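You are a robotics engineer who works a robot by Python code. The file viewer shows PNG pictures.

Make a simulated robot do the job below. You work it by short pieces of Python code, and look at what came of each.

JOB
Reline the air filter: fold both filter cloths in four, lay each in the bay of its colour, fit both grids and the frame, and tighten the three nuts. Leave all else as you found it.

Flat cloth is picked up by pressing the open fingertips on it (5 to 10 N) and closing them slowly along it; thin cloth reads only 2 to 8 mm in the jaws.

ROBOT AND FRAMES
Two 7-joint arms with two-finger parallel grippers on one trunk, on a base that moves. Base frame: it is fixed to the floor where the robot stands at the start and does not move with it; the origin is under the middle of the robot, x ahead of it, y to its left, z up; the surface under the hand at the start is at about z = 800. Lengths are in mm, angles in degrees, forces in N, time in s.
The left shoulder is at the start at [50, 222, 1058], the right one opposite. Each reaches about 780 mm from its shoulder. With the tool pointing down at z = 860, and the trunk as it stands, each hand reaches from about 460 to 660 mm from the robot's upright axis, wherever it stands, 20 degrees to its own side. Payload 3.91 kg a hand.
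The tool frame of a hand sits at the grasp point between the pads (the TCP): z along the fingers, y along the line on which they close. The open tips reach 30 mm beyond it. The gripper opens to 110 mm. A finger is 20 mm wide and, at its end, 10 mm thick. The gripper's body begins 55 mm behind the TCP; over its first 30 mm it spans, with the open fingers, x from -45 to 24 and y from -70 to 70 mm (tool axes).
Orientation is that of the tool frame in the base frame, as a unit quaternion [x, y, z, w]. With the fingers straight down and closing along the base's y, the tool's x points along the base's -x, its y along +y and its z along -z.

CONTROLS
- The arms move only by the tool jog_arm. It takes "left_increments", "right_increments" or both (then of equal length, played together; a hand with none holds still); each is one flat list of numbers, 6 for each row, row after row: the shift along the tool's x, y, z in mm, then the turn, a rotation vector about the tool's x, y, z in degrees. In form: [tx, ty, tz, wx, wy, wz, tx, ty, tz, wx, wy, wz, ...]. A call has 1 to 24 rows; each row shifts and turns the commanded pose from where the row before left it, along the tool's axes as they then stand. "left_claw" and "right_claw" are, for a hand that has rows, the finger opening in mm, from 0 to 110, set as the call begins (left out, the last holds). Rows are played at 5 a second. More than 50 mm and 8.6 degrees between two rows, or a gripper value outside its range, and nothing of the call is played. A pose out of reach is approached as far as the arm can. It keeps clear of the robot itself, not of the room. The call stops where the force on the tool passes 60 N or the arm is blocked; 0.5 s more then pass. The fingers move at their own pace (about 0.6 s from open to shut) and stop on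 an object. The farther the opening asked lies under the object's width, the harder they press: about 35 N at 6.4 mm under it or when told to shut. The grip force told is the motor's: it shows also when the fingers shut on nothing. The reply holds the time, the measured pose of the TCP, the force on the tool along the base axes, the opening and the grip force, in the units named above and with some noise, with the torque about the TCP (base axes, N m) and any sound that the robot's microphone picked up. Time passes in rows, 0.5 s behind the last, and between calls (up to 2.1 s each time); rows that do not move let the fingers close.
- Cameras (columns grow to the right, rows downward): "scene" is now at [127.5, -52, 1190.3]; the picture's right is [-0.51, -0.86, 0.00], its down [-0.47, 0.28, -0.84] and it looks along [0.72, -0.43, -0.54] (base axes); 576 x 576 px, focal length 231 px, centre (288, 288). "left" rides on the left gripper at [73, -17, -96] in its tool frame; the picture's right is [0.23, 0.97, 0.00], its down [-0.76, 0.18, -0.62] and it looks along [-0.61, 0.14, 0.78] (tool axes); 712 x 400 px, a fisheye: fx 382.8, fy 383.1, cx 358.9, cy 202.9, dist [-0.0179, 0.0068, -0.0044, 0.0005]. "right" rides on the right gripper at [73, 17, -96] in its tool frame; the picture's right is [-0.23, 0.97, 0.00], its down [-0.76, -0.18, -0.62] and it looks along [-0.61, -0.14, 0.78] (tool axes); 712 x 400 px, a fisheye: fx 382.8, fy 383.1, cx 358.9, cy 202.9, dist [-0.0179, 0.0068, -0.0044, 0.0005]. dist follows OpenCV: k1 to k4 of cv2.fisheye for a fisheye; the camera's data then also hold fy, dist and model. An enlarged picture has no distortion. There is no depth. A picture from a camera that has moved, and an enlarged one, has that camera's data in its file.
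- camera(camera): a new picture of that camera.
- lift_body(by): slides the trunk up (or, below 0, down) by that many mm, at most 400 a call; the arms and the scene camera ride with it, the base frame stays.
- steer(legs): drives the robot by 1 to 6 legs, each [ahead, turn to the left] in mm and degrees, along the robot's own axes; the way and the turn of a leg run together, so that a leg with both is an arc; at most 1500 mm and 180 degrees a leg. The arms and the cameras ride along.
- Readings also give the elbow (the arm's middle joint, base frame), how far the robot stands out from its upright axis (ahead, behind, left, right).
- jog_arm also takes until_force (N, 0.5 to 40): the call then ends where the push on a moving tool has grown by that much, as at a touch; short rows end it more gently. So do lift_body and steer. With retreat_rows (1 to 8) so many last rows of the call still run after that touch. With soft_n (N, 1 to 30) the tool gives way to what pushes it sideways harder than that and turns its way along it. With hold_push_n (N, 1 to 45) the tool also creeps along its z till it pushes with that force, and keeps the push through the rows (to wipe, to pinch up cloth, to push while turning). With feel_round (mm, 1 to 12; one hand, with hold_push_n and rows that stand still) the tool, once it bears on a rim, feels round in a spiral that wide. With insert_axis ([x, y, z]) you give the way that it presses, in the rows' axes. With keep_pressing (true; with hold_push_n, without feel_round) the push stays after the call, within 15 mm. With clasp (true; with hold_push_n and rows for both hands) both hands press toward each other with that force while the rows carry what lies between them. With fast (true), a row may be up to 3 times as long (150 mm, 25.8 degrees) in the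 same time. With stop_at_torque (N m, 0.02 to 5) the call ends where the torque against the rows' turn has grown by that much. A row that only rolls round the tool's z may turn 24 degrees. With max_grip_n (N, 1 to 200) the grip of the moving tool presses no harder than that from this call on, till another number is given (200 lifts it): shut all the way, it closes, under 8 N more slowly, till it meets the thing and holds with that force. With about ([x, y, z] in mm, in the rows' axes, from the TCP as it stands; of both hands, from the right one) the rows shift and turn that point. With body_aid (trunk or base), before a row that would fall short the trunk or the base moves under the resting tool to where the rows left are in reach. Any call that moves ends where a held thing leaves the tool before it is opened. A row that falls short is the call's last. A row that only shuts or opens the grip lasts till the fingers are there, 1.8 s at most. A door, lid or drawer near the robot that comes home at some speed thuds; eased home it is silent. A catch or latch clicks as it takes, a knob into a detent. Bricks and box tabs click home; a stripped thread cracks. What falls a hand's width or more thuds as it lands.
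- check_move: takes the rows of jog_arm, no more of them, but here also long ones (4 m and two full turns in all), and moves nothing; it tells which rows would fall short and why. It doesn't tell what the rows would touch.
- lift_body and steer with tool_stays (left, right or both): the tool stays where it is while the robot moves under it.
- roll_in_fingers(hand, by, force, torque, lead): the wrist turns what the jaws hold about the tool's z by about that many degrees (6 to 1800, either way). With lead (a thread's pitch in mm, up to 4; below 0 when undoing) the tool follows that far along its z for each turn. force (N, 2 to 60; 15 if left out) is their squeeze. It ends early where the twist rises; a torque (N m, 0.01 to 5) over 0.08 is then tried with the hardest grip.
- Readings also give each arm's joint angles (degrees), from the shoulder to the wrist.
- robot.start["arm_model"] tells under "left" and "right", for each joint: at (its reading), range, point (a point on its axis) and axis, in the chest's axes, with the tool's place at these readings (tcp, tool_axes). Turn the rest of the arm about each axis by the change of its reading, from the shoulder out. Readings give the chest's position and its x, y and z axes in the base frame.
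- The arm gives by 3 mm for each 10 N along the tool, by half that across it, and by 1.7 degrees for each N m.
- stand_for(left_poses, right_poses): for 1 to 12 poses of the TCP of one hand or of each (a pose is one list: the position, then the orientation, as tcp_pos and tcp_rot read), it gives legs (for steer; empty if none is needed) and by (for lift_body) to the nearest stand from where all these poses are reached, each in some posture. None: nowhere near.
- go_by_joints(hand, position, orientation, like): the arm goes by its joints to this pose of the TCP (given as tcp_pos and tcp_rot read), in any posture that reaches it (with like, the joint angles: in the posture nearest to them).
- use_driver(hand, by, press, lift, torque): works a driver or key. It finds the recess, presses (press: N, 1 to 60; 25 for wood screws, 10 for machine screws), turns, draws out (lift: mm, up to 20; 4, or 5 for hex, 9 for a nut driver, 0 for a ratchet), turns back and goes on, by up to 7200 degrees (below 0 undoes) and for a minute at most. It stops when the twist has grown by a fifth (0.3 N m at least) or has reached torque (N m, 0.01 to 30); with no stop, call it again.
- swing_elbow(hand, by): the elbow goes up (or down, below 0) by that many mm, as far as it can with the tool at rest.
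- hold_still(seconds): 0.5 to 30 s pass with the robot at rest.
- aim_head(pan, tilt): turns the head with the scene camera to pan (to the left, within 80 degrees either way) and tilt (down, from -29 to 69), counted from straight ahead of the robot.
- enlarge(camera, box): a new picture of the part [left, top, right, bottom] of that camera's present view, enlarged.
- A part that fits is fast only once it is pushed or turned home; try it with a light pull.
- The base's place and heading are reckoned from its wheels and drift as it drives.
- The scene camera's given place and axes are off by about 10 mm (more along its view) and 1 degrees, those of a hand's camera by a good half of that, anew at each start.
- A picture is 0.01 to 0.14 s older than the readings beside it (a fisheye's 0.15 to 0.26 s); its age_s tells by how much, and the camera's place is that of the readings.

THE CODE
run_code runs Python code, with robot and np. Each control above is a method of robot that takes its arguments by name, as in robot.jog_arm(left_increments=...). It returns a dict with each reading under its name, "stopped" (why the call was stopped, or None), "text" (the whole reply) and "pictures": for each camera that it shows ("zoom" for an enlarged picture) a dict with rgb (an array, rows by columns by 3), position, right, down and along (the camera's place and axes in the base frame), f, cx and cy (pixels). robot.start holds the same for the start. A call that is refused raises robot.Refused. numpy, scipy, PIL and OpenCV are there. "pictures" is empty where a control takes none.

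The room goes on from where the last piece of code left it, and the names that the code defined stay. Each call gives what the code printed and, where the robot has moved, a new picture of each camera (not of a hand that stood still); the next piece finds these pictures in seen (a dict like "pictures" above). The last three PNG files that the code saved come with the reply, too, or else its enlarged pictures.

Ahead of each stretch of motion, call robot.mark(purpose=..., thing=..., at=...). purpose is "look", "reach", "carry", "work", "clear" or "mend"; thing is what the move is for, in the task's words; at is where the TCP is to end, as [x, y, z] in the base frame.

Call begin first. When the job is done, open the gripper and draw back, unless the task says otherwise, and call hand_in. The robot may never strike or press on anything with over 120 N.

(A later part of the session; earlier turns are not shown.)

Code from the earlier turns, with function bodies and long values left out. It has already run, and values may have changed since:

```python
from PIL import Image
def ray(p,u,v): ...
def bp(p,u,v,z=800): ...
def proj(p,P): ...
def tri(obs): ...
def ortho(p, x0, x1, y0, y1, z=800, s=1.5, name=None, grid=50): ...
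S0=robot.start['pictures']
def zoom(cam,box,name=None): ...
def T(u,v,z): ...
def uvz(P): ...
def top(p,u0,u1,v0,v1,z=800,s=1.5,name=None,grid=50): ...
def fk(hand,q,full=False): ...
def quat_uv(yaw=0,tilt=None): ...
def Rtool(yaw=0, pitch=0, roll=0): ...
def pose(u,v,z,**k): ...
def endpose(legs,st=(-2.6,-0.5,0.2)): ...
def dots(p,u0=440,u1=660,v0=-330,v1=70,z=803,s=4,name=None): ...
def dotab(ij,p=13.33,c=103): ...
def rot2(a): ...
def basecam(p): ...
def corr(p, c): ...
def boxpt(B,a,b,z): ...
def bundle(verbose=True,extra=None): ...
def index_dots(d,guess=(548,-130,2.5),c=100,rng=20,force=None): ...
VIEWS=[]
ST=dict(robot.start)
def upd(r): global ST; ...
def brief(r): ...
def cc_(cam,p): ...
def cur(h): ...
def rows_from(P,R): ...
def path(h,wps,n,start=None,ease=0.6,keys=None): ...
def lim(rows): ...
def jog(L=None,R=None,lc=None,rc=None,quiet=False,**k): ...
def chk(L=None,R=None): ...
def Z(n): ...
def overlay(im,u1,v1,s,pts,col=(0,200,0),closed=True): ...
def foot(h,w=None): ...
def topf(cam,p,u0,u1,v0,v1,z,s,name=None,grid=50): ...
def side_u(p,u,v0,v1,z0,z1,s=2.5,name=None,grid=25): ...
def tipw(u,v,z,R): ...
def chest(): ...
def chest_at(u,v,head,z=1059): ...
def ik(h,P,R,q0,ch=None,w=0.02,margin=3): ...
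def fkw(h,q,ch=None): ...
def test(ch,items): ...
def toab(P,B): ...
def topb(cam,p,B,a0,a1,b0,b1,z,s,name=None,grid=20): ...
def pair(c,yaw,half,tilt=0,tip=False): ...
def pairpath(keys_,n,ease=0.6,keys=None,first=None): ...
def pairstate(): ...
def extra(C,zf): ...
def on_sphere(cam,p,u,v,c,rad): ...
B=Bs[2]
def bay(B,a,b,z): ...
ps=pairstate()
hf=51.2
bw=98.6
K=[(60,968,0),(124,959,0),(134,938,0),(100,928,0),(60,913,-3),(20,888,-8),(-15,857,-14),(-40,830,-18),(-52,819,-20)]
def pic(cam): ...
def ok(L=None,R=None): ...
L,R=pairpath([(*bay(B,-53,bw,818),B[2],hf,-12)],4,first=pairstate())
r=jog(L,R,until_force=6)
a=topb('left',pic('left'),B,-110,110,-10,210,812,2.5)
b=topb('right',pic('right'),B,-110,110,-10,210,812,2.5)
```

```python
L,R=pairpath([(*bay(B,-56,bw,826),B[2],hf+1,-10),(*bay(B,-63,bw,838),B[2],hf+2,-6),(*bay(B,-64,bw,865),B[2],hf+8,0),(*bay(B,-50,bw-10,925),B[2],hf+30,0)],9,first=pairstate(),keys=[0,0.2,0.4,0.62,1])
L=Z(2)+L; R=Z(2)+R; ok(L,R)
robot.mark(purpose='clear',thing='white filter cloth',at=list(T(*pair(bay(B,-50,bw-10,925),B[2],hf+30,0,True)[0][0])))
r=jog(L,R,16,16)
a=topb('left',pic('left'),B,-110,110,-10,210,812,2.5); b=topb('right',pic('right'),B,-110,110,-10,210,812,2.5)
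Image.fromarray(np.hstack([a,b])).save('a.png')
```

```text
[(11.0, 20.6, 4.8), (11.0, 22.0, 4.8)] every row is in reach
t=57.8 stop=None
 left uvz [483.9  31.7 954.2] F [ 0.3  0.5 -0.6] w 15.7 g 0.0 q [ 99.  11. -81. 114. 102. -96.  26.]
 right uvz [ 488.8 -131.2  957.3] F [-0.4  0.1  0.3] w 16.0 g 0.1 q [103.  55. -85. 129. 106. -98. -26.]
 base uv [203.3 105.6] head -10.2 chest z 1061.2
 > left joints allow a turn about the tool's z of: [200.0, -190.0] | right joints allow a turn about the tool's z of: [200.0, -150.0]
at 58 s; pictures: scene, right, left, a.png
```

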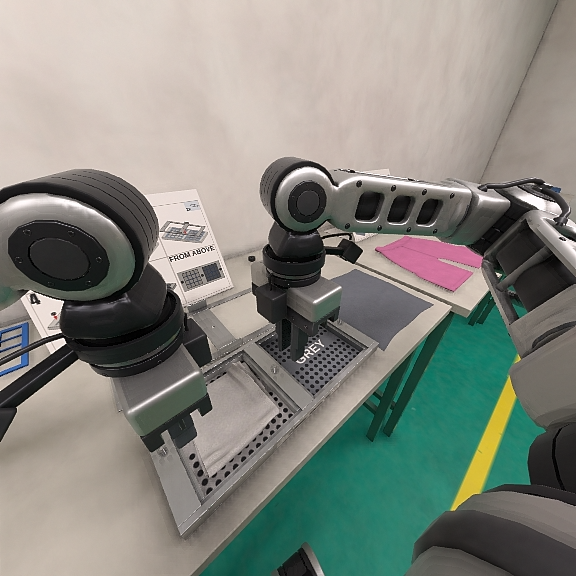

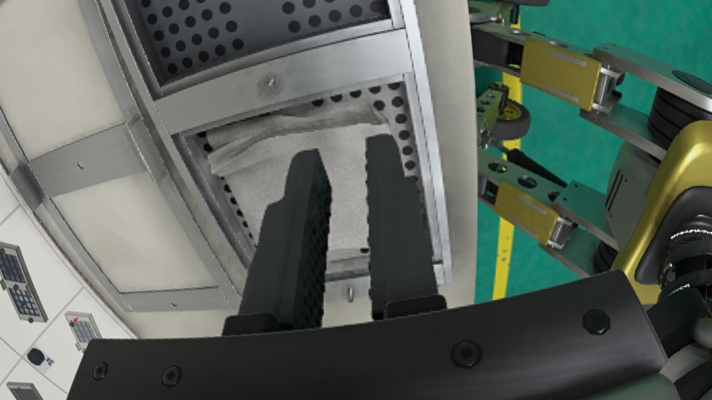

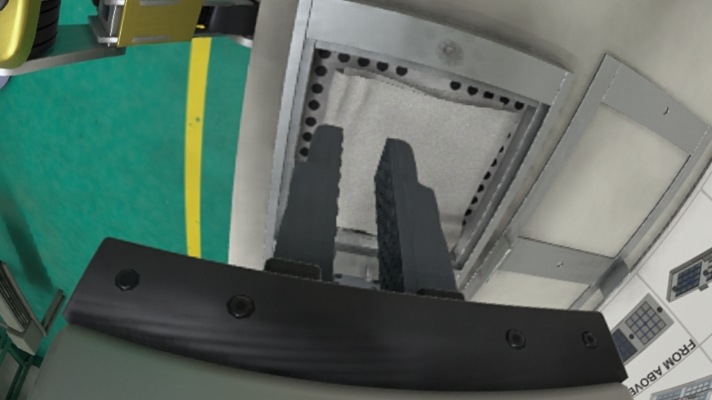

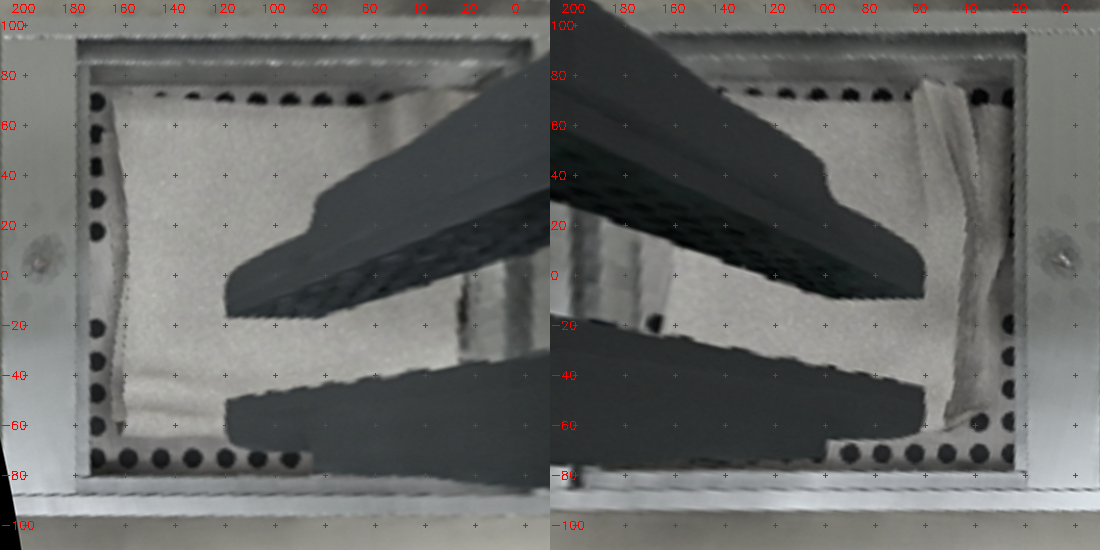

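```python
p=zoom('scene',[160,340,320,500],'a.png')
G_sc=zoom('scene',[320,240,450,370])
top(cc_('scene',G_sc),400,790,-700,-320,801.5,2.2,'b.png')
pz=zoom('right',[440,0,712,300],'c.png')
for n,(a,b) in dict(legR=(410,460),legR2=(432,470),legL=(152,525)).items(): print(n,uvz(bp(cc_('scene',S0['scene']),a,b,0)))
x,y,hd=ST['robot x, y, heading']
for u,v in [(1000,-370),(1010,-100),(1030,-100),(1050,-100),(1010,100),(1040,100),(1070,100),(965,330)]:
    for hand in ['left']:
        r=robot.stand_for(**{hand+'_poses':[pose(u,v,835)]})
        print(u,v,hand,r['legs'],r['by'],None if r['legs'] is None else endpose(r['legs'],(x,y,hd)))
```

```text
legR [ 467.8 -644.6    0. ]
legR2 [ 417.3 -715.7    0. ]
legL [454.8 413.1   0. ]
1000 -370 left None None None
1010 -100 left None None None
1030 -100 left None None None
1050 -100 left None None None
1010 100 left None None None
1040 100 left None None None
1070 100 left None None None
965 330 left None None None
at 58 s; pictures: scene, a.png, b.png, c.png
```

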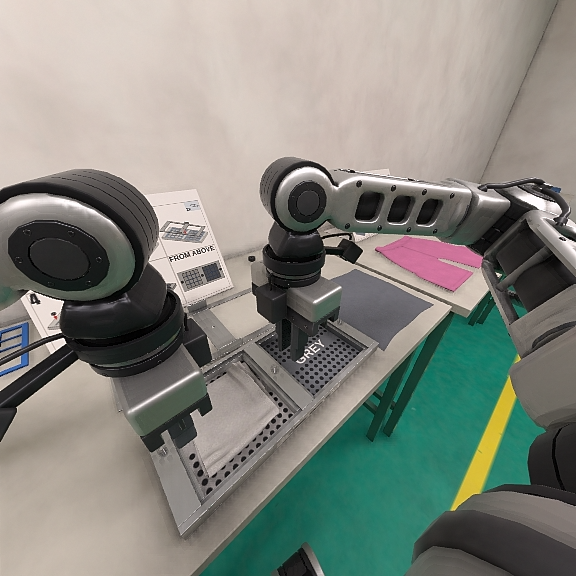

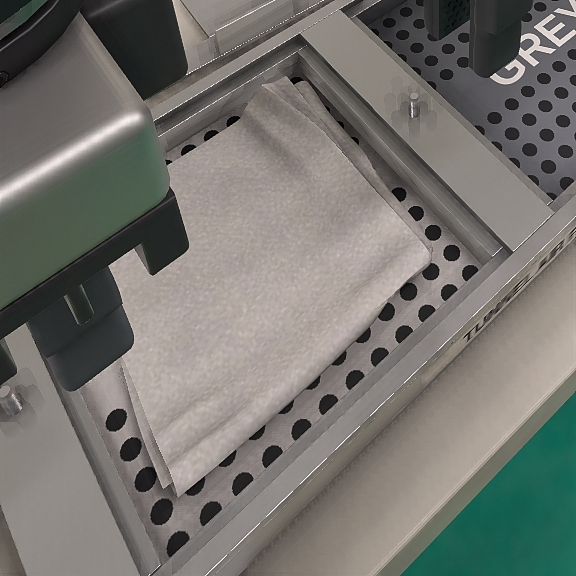

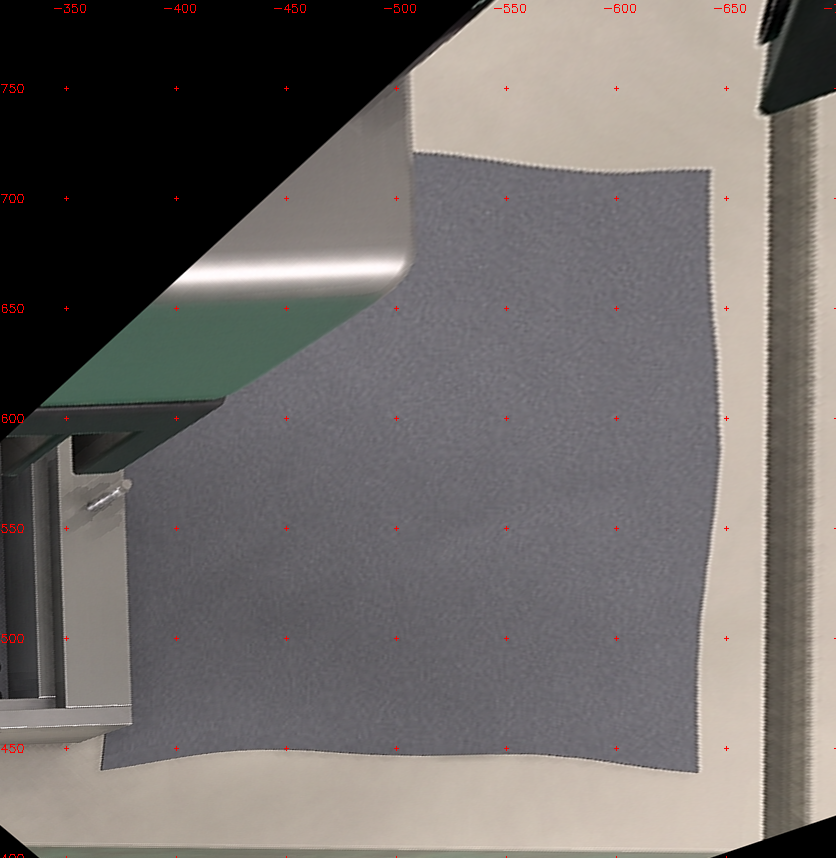

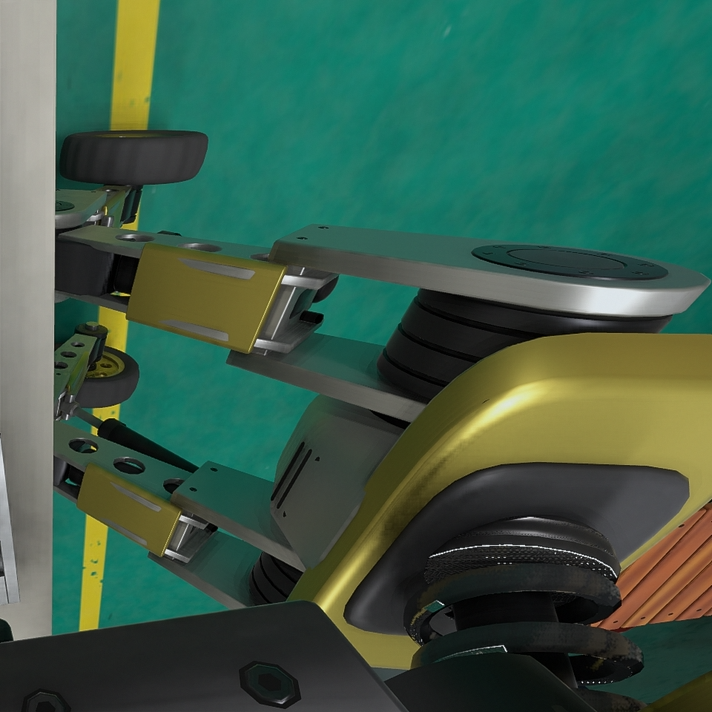

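```python
Hr=zoom('right',[440,0,712,400],'a.png'); Hl=zoom('left',[0,0,280,200],'b.png')
c0,Rc=chest()
print(Rc.T@(Hr['position']-c0),Rc.T@(Hl['position']-c0))
```

```text
[ 321.1 -254.3   -7.9] [256.8  43.9  -9.7]
at 58 s; pictures: a.png, b.png
```

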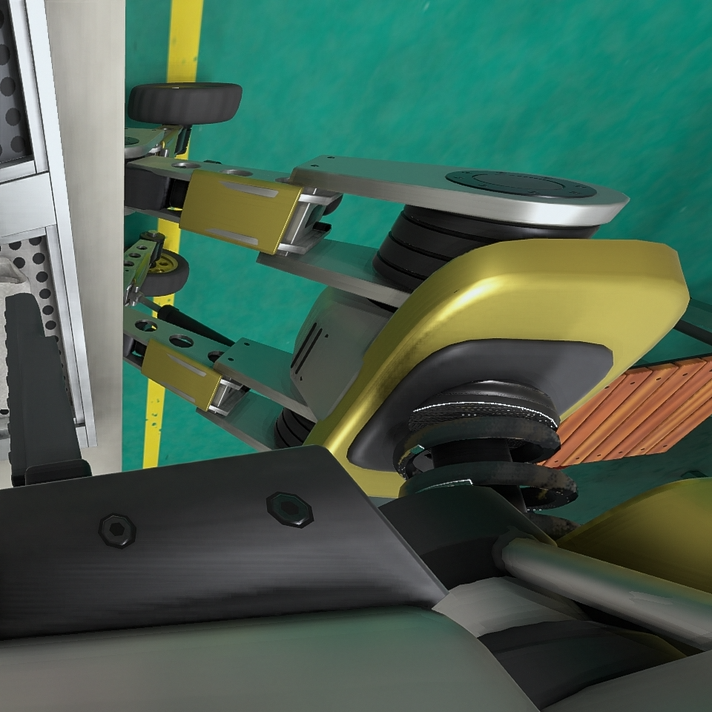

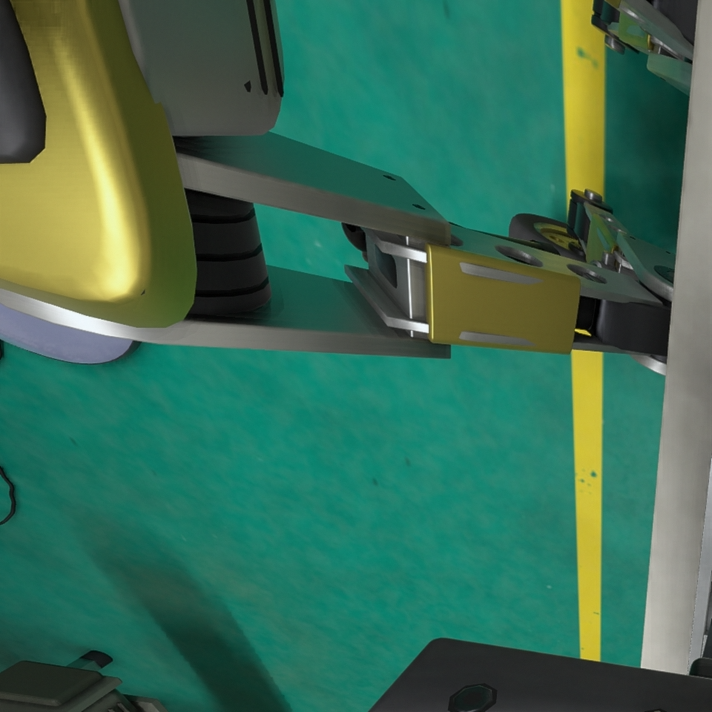

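```python
def inchest(p,mirror=False):
    M=np.diag([1,-1 if mirror else 1,1.]); q=dict(p)
    q['position']=M@Rc.T@(p['position']-[c0[0],c0[1],0])
    for k in ('right','down','along'): q[k]=M@Rc.T@p[k]
    return q
pr_=inchest(cc_('right',Hr)); pl_=inchest(cc_('left',Hl),True)
for n,a,b in [('plate',(293,168),(450,346)),('cover top outer',(301,187),(430,343)),('cover low outer',(193,171),(574,349)),('hip corner',(475,285),(135,295)),('hip low corner',(480,247),(185,320)),('black',(445,345),(35,160))]:
    print(n,tri([(pr_,*a),(pl_,*b)]))
for px in [(660,243),(690,295),(520,240)]:
    d=ray(pr_,*px); 
    print(px,[np.round(pr_['position']+d*(z-pr_['position'][2])/d[2]) for z in (760,790,820)])
```

```text
plate (array([ 583.2, -327.9, 1538.5]), [65.98816614379597, 65.98816614379608])
cover top outer (array([ 612.1, -347.5, 1556.2]), [68.65640322494897, 68.6564032249489])
cover low outer (array([ 510.3, -330.8, 1630.4]), [80.91373773334657, 80.91373773334657])
hip corner (array([ 705. , -363.2, 1407.3]), [81.17557721352857, 81.17557721352867])
hip low corner (array([ 691.2, -352.9, 1416.4]), [70.23381314823914, 70.23381314823901])
black (array([-530.2,  239.8,  404.8]), [45.91367509701622, 45.91367509701615])
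(660, 243) [array([-187., -134.,  760.]), array([-134., -146.,  790.]), array([ -82., -159.,  820.])]
(690, 295) [array([-258.,  -88.,  760.]), array([-198., -105.,  790.]), array([-138., -123.,  820.])]
(520, 240) [array([ -78., -139.,  760.]), array([ -37., -151.,  790.]), array([   4., -163.,  820.])]
at 58 s; pictures: none, as the robot has not moved
```

```python
pl_=inchest(cc_('left',Hl))
for n,a,b in [('plate',(293,168),(450,346)),('cover top outer',(301,187),(430,343)),('cover low outer',(193,171),(574,349)),('hip corner',(475,285),(135,295)),('hip low corner',(480,247),(185,320)),('black',(445,345),(35,160))]:
    print(n,tri([(pr_,*a),(pl_,*b)]))
```

```text
plate (array([  22.5, -163.6,  623. ]), [0.0898044523411106, 0.08980445234116359])
cover top outer (array([  25.9, -153. ,  652.2]), [1.4878892087328153, 1.487889208732938])
cover low outer (array([  92.8, -148.6,  556.1]), [1.1559657054730372, 1.1559657054730392])
hip corner (array([ -21.8, -120.4,  794.7]), [1.560223310666939, 1.5602233106670458])
hip low corner (array([ -29.2, -139.7,  772.1]), [4.060076345953171, 4.060076345953092])
black (array([-29.4, -72.1, 802.4]), [0.5585552164270687, 0.5585552164269264])
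at 58 s; pictures: none, as the robot has not moved
```

```python
robot.mark(purpose='reach',thing='grey filter cloth',at=list(T(430,-520,955)))
r=upd(robot.steer(legs=[[0,-80],[430,0],[0,55]])); brief(r); print(r['text'].split('head pan')[1])
r=upd(robot.aim_head(pan=15,tilt=38))
```

```text
t=66.4 stop=None
 left uvz [ 387.5 -515.   954.5] F [-0.8 -0.7 -0.1] w 15.7 g 0.1 q [100.  11. -82. 114. 103. -95.  26.]
 right uvz [ 317.8 -661.6  956.2] F [ 0.1 -0.4 -0.1] w 16.0 g 0.2 q [103.  54. -85. 129. 106. -98. -26.]
 base uv [ 172.8 -323.5] head -37.4 chest z 1060.8
, tilt: [-30.7, 33.0]
at 68 s; pictures: scene, right, left
```

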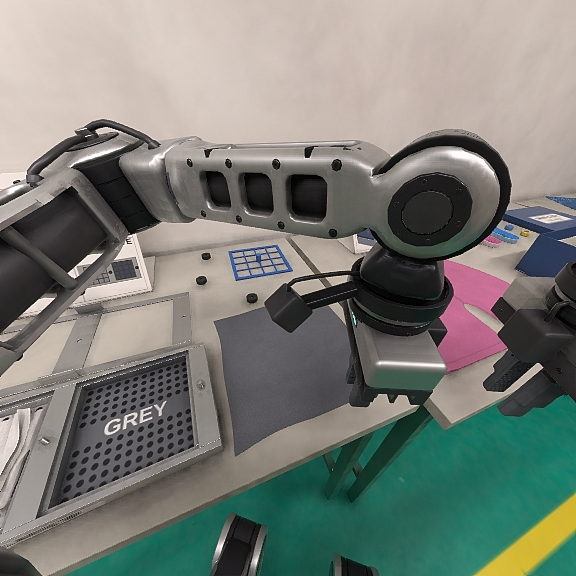

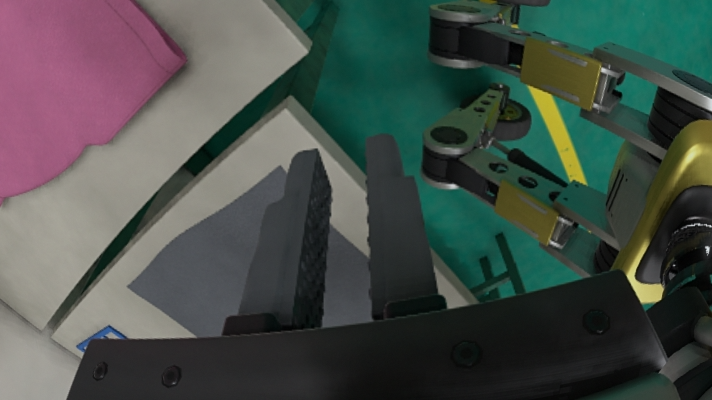

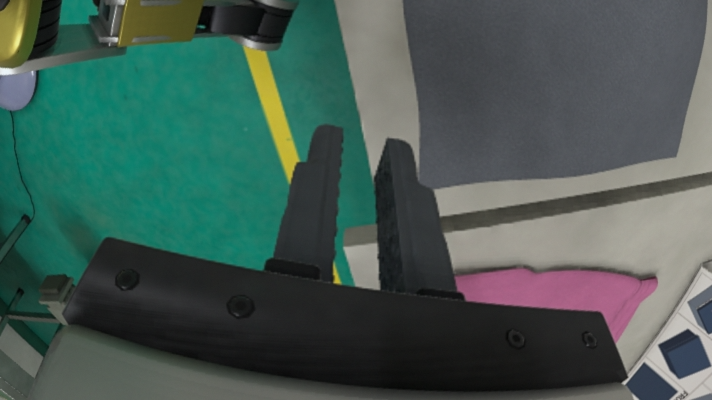

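```python
B_sc=seen['scene']
pz=zoom('scene',[30,335,230,535])
d=dots(cc_('scene',pz),u0=420,u1=680,v0=-380,v1=-100,z=806.5,name='c.png')
d[:,2:4]=d[:,2:4]
ij,px,info=index_dots(d,guess=(535,-150,0),rng=28); print(info)
B_cl=zoom('scene',[200,285,380,465])
a=top(cc_('scene',B_cl),390,760,-700,-330,801.5,1.6); b=top(cc_('left',seen['left']),390,760,-700,-330,801.5,1.6)
Image.fromarray(np.hstack([a,b])).save('a.png')
B_far=zoom('scene',[185,225,305,315],'b.png')
```

```text
(array([ 519.6, -139.2]), 0.11, 108, 108, [(-1, 0, 11)])
at 68 s; pictures: c.png, a.png, b.png
```

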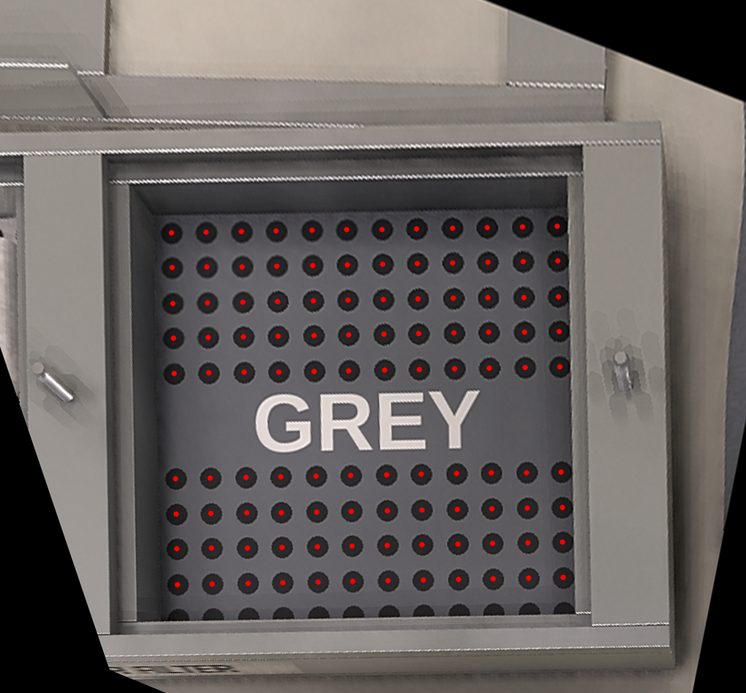

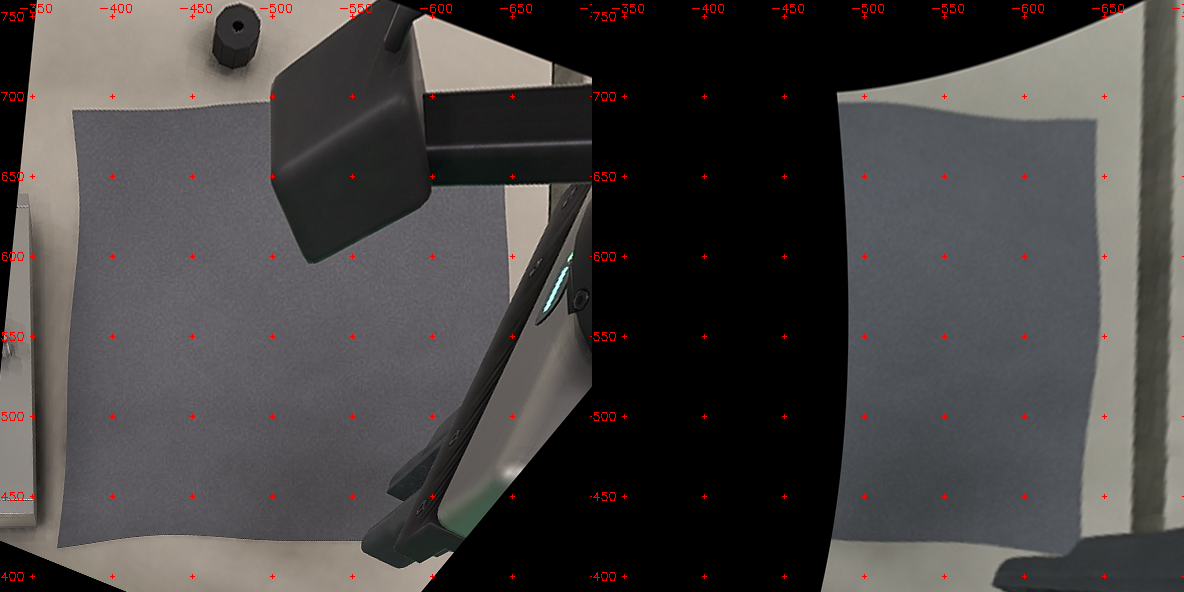

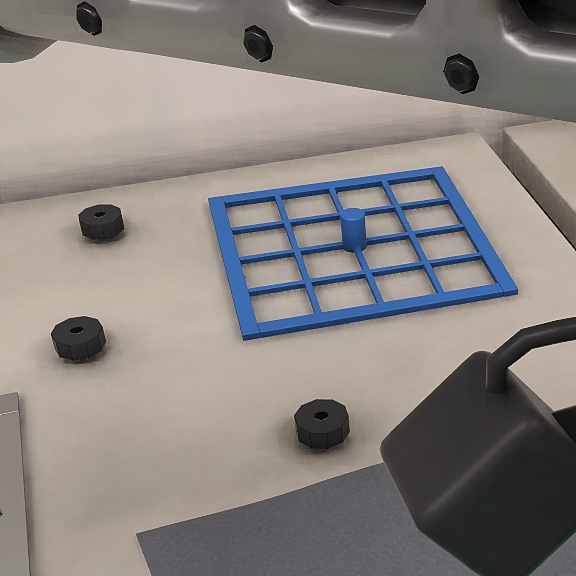

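```python
VIEWS.append(('scene',pz,ij,px,3))
import inspect
C,zf,pp,cc,Bs=bundle(extra=extra); CAL=C
yg=-1.0
L=path('left',[((520,-410,915),Rtool(-97)),((555.5,-389,858),Rtool(-90+yg))],11)
R=path('right',[((505,-635,915),Rtool(83)),((552,-632,858),Rtool(90+yg))],11)
ok(L,R)
robot.mark(purpose='reach',thing='grey filter cloth',at=list(T(555.5,-389,858)))
r=jog(L,R,28,28)
a=topf('left',pic('left'),390,730,-480,-330,801.5,2.3); b=topf('right',pic('right'),390,730,-690,-540,801.5,2.3)
Image.fromarray(np.hstack([a,b])).save('a.png')
```

```text
scene [ 3.33  1.14 -1.98 -0.05  0.56 -0.86] +- [0.86 1.06 1.49 0.05 0.13 0.1 ]
left [ 0.22 -0.23 -5.51  0.19  0.05 -0.36] +- [0.72 0.87 1.28 0.06 0.11 0.14]
right [ 3.88 -4.43  2.36  0.35 -0.04  0.37] +- [0.84 1.   1.13 0.06 0.11 0.13]
zf,p,c [806.5   13.19  99.65] [1.21 0.04 0.33] box [[ 540.86 -131.41    2.69]
 [ 543.3  -128.96    3.28]
 [ 538.24 -136.54    1.89]
 [ 519.58 -138.1     0.98]] [0.7  0.61 0.16] rms px 0.1934280457529523
E [0.35 0.59 0.62 0.03 0.05 0.06]
[(11.0, 28.5, 3.2), (11.0, 31.3, 3.1)] every row is in reach
t=70.6 stop=None
 left uvz [ 555.4 -389.3  857.4] F [ 1.2 -0.6 -0.1] w 27.8 g 0.1 q [ 88.  53. -90. 127.  88. -90.  20.]
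 right uvz [ 552.8 -632.5  859. ] F [ 0.8 -0.4 -0.5] w 28.1 g 0.1 q [ 90.  12. -93.  76.  91. -88. -63.]
 base uv [ 172.8 -323.5] head -37.4 chest z 1059.5
 > left joints allow a turn about the tool's z of: [190.0, -150.0] | right joints allow a turn about the tool's z of: [230.0, -100.0]
at 71 s; pictures: scene, right, left, a.png
```

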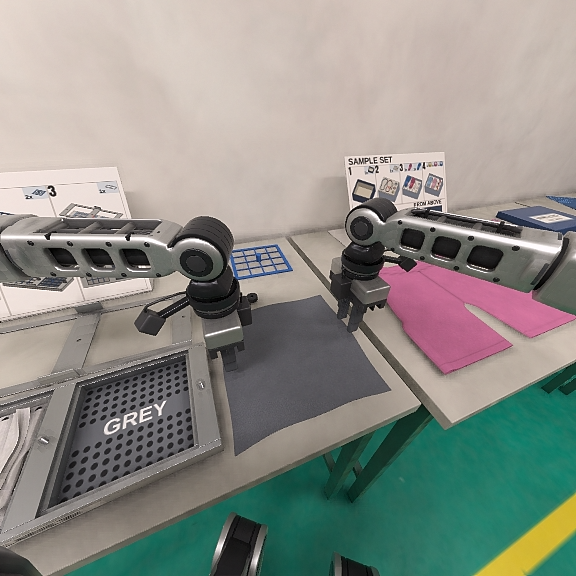

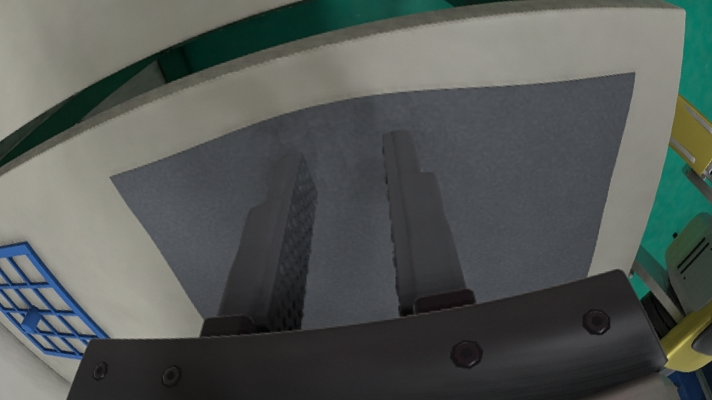

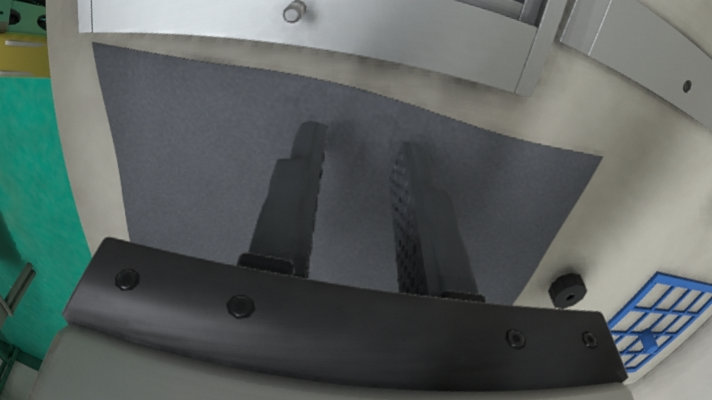

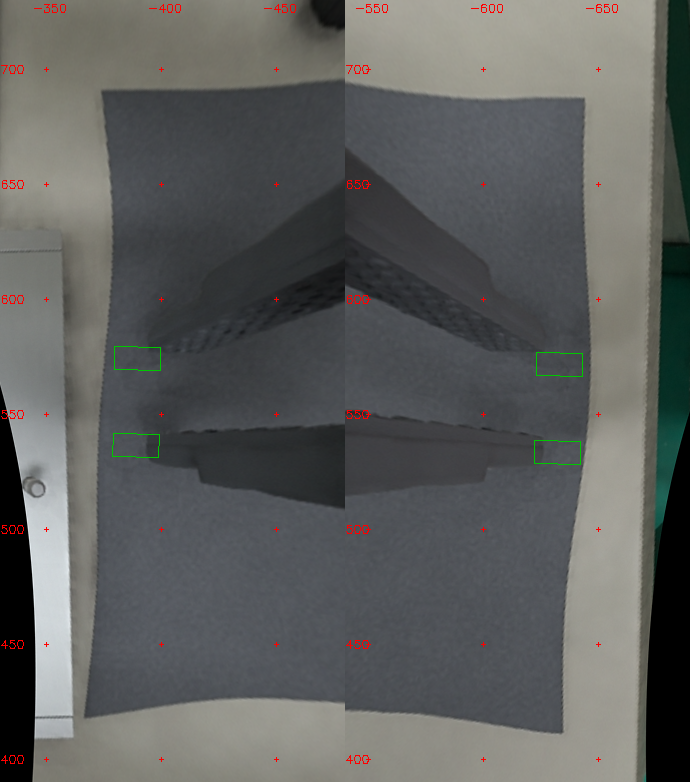

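```python
L=path('left',[((555,-389,834.5),Rtool(-90+yg))],3); R=path('right',[((551.5,-630.5,834.5),Rtool(90+yg))],3)
robot.mark(purpose='reach',thing='grey filter cloth',at=list(T(555,-389,832)))
r=jog(L,R,until_force=5,quiet=True)
r=jog(Z(4),Z(4),hold_push_n=7)
robot.mark(purpose='work',thing='grey filter cloth',at=list(T(555,-389,832)))
r=jog(Z(6),Z(6),0,0,hold_push_n=7,max_grip_n=30)
p=zoom('scene',[200,280,400,460],'a.png')
p=zoom('left',[290,70,450,230],'b.png')
p=zoom('right',[260,70,420,230],'c.png')
```

```text
t=73.0 stop=None
 left uvz [ 555.  -388.8  830.8] F [ 0.2  0.9 10.1] w 27.7 g 0.0 q [ 84.  53. -92. 126.  83. -87.  20.]
 right uvz [ 551.8 -629.8  830.2] F [ 0.2 -1.   7.8] w 28.1 g 0.0 q [ 88.  12. -94.  76.  89. -85. -62.]
 base uv [ 172.8 -323.5] head -37.4 chest z 1059.0
 > left joints allow a turn about the tool's z of: [190.0, -150.0] | right joints allow a turn about the tool's z of: [230.0, -110.0]
t=75.0 stop=None
 left uvz [ 554.8 -389.4  830.8] F [0.6 0.3 7. ] w 1.9 g 27.6 q [ 84.  53. -92. 127.  83. -87.  20.]
 right uvz [ 551.9 -629.6  830.2] F [-0.7  0.8  7.4] w 2.2 g 34.5 q [ 88.  12. -94.  76.  89. -85. -62.]
 base uv [ 172.8 -323.5] head -37.4 chest z 1058.7
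 > left joints allow a turn about the tool's z of: [190.0, -150.0] | right joints allow a turn about the tool's z of: [230.0, -110.0]
at 75 s; pictures: scene, right, left, a.png, b.png, c.png
```

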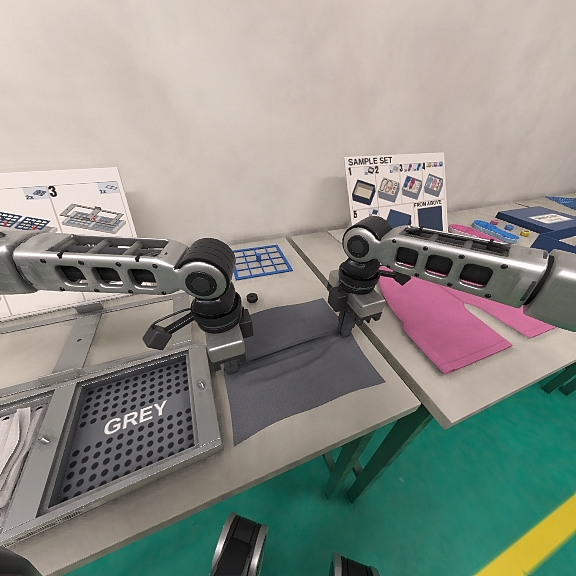

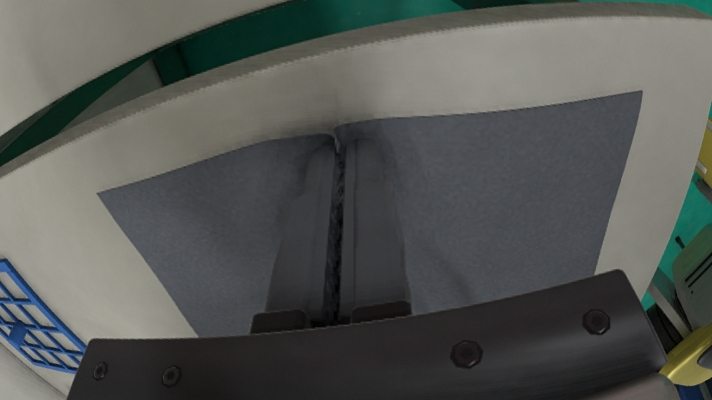

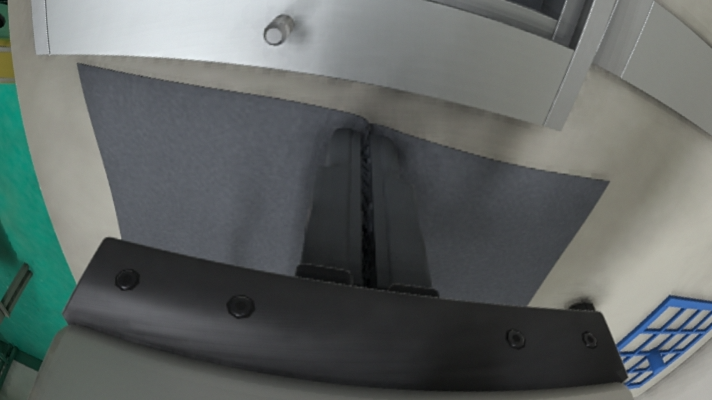

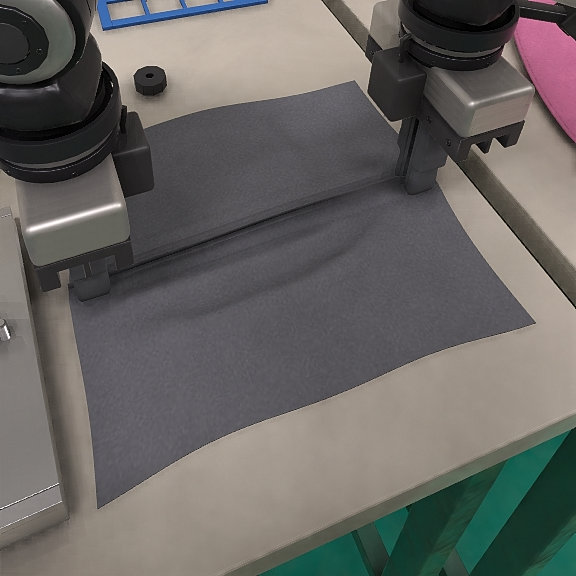

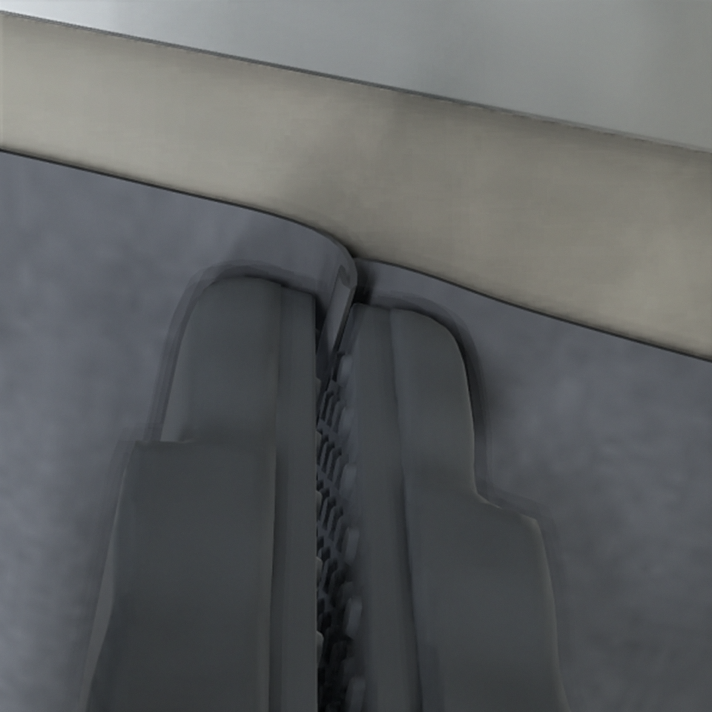

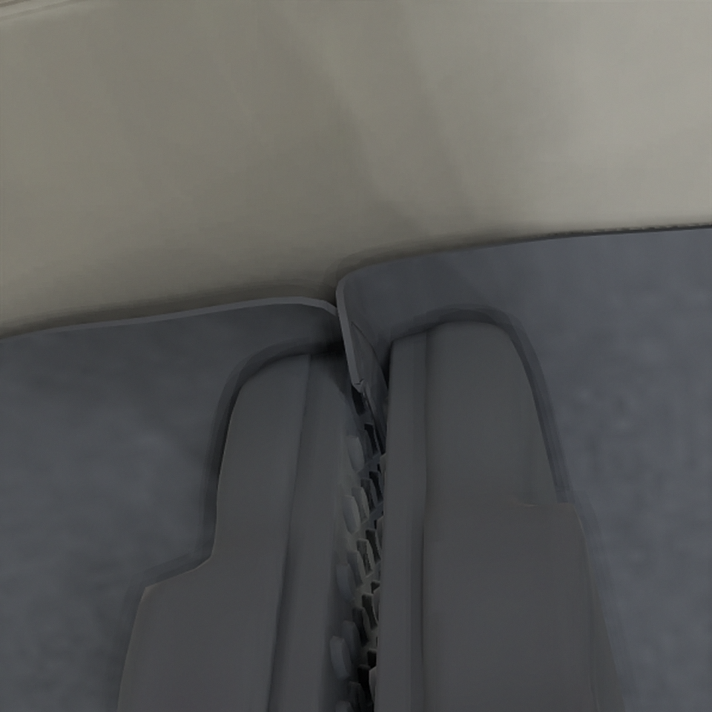

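```python
ps=pairstate(); print(ps); vc=ps[1]; hg=ps[4]+1.5; ZT=800.0
L,R=pairpath([(548,vc,850,-1,hg-1,0),(512,vc,915,-1,hg,0),(478,vc,938,-1,hg,0)],12,first=ps); ok(L,R)
robot.mark(purpose='work',thing='grey filter cloth',at=list(T(480,-388,968)))
r=jog(L,R)
p=zoom('scene',[200,290,480,570],'a.png')
prof=[(503,123,2),(536,99,4),(570,65,6),(600,30,8),(616,7,8)]
L,R=pairpath([(u,vc,ZT+h,-1,hg+0.5,t) for u,h,t in prof],14,ease=0.4,first=pairstate()); chk(L,R)
```

```text
[ 553.5 -509.5  800.5   -0.7  119.9   -0.3]
[(12.0, 19.2, 0.1), (12.0, 19.2, 0.1)] every row is in reach
t=77.9 stop=None
 left uvz [ 480.3 -388.4  966.1] F [-0.2 -2.1  0. ] w 1.9 g 27.9 q [101.  45. -79. 133. 110. -98.  36.]
 right uvz [ 476.  -629.4  966.3] F [-0.3  1.7 -0.2] w 2.2 g 35.8 q [100.  24. -85.  95. 101. -98. -54.]
 base uv [ 172.8 -323.5] head -37.4 chest z 1061.2
 > left joints allow a turn about the tool's z of: [210.0, -140.0] | right joints allow a turn about the tool's z of: [230.0, -120.0]
[(14, np.float64(17.0), np.float64(0.9)), (14, np.float64(17.1), np.float64(0.9))] every row is in reach
at 79 s; pictures: scene, right, left, a.png
```

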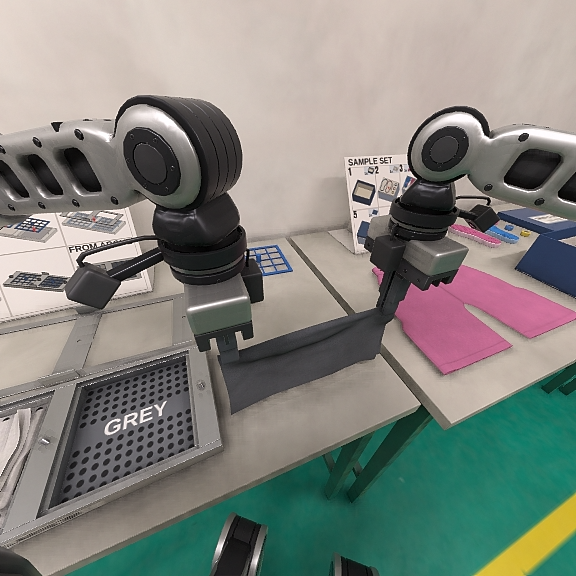

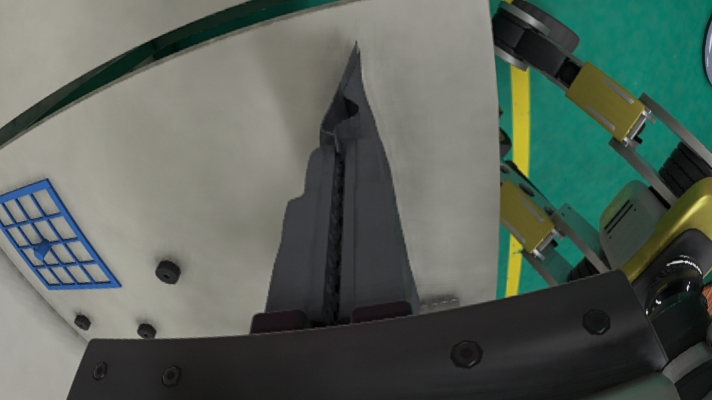

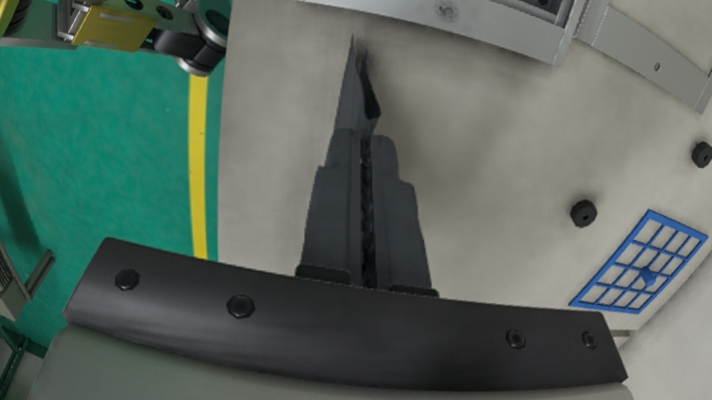

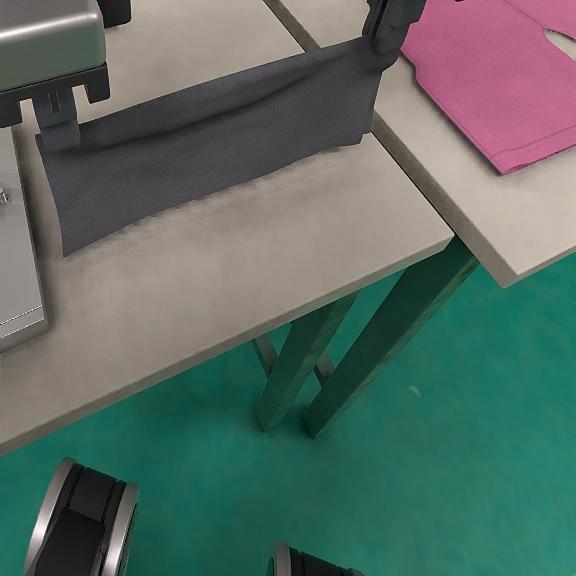

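```python
ps=pairstate(); hg=ps[4]
L,R=pairpath([(u,vc,ZT+h,-1,hg,t) for u,h,t in prof],14,ease=0.4,first=ps); ok(L,R)
robot.mark(purpose='work',thing='grey filter cloth',at=list(T(622,-389,837)))
r=jog(L,R)
p=zoom('scene',[200,280,400,460],'a.png')
```

```text
[(14.0, 17.0, 0.9), (14.0, 17.1, 0.9)] every row is in reach
t=82.3 stop=None
 left uvz [ 622.9 -388.6  838.1] F [ 0.3 -3.4 -0.3] w 1.9 g 27.2 q [ 83.  56. -88. 109.  93. -88.  -0.]
 right uvz [ 616.9 -631.7  836.4] F [0.7 3.3 0.7] w 2.2 g 34.9 q [ 87. -13. -92.  29.  91. -94. -84.]
 base uv [ 172.8 -323.5] head -37.4 chest z 1061.5
 > left joints allow a turn about the tool's z of: [170.0, -170.0] | right joints allow a turn about the tool's z of: [250.0, -80.0]
at 82 s; pictures: scene, right, left, a.png
```

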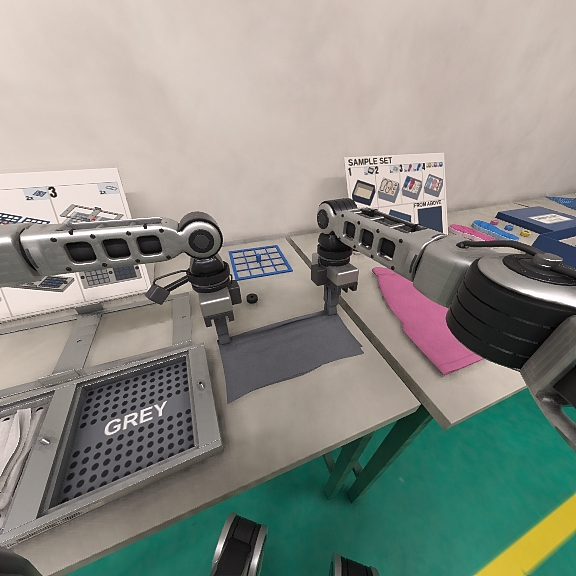

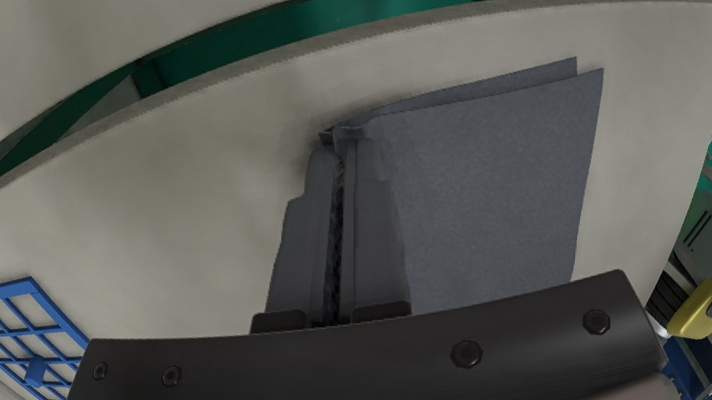

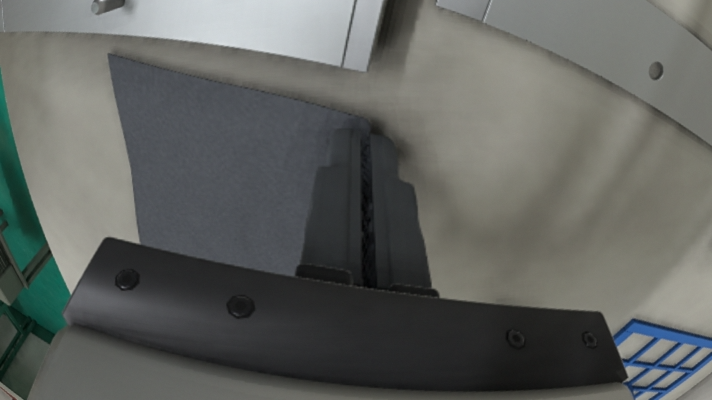

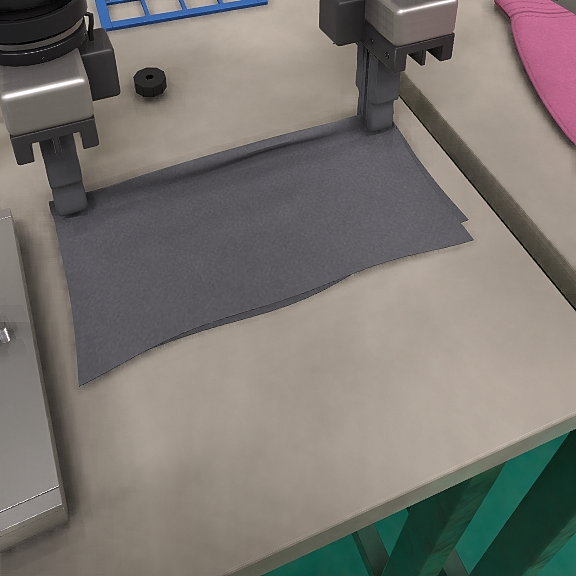

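```python
robot.mark(purpose='clear',thing='grey filter cloth',at=list(T(636,-395,890)))
L=[-1.5,0,0,0,0,0]+Z(1)+path('left',[tipw(633,-390,ZT+13,Rtool(-91,pitch=-4)),tipw(641,-392,ZT+32,Rtool(-92)),tipw(638,-398,ZT+60,Rtool(-100))],6,ease=0.4,start=(cur('left')[0]+cur('left')[1].apply([-1.5,0,0]),cur('left')[1]))
R=[-1.5,0,0,0,0,0]+Z(1)+path('right',[tipw(627,-630,ZT+12,Rtool(89,pitch=-4)),tipw(635,-628,ZT+32,Rtool(88)),tipw(628,-622,ZT+60,Rtool(80))],6,ease=0.4,start=(cur('right')[0]+cur('right')[1].apply([-1.5,0,0]),cur('right')[1]))
ok(L,R)
r=jog(L,R,18,18)
p=zoom('scene',[200,270,390,430],'a.png')
top(cc_('scene',p),450,690,-680,-340,802,2.8,'b.png',25)
```

```text
[(8.0, 16.4, 3.2), (8.0, 17.3, 3.2)] every row is in reach
t=84.2 stop=None
 left uvz [ 638.4 -397.6  890. ] F [-0.2 -0.8  0. ] w 18.1 g 0.1 q [ 89.  54. -86. 110.  91. -94.  -6.]
 right uvz [ 630.5 -621.9  891.1] F [-0.6 -0.   0.1] w 18.0 g 0.1 q [ 93.  -7. -91.  43.  93. -91. -68.]
 base uv [ 172.8 -323.5] head -37.4 chest z 1062.3
 > left joints allow a turn about the tool's z of: [160.0, -170.0] | right joints allow a turn about the tool's z of: [240.0, -100.0]
at 84 s; pictures: scene, right, left, a.png, b.png
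```

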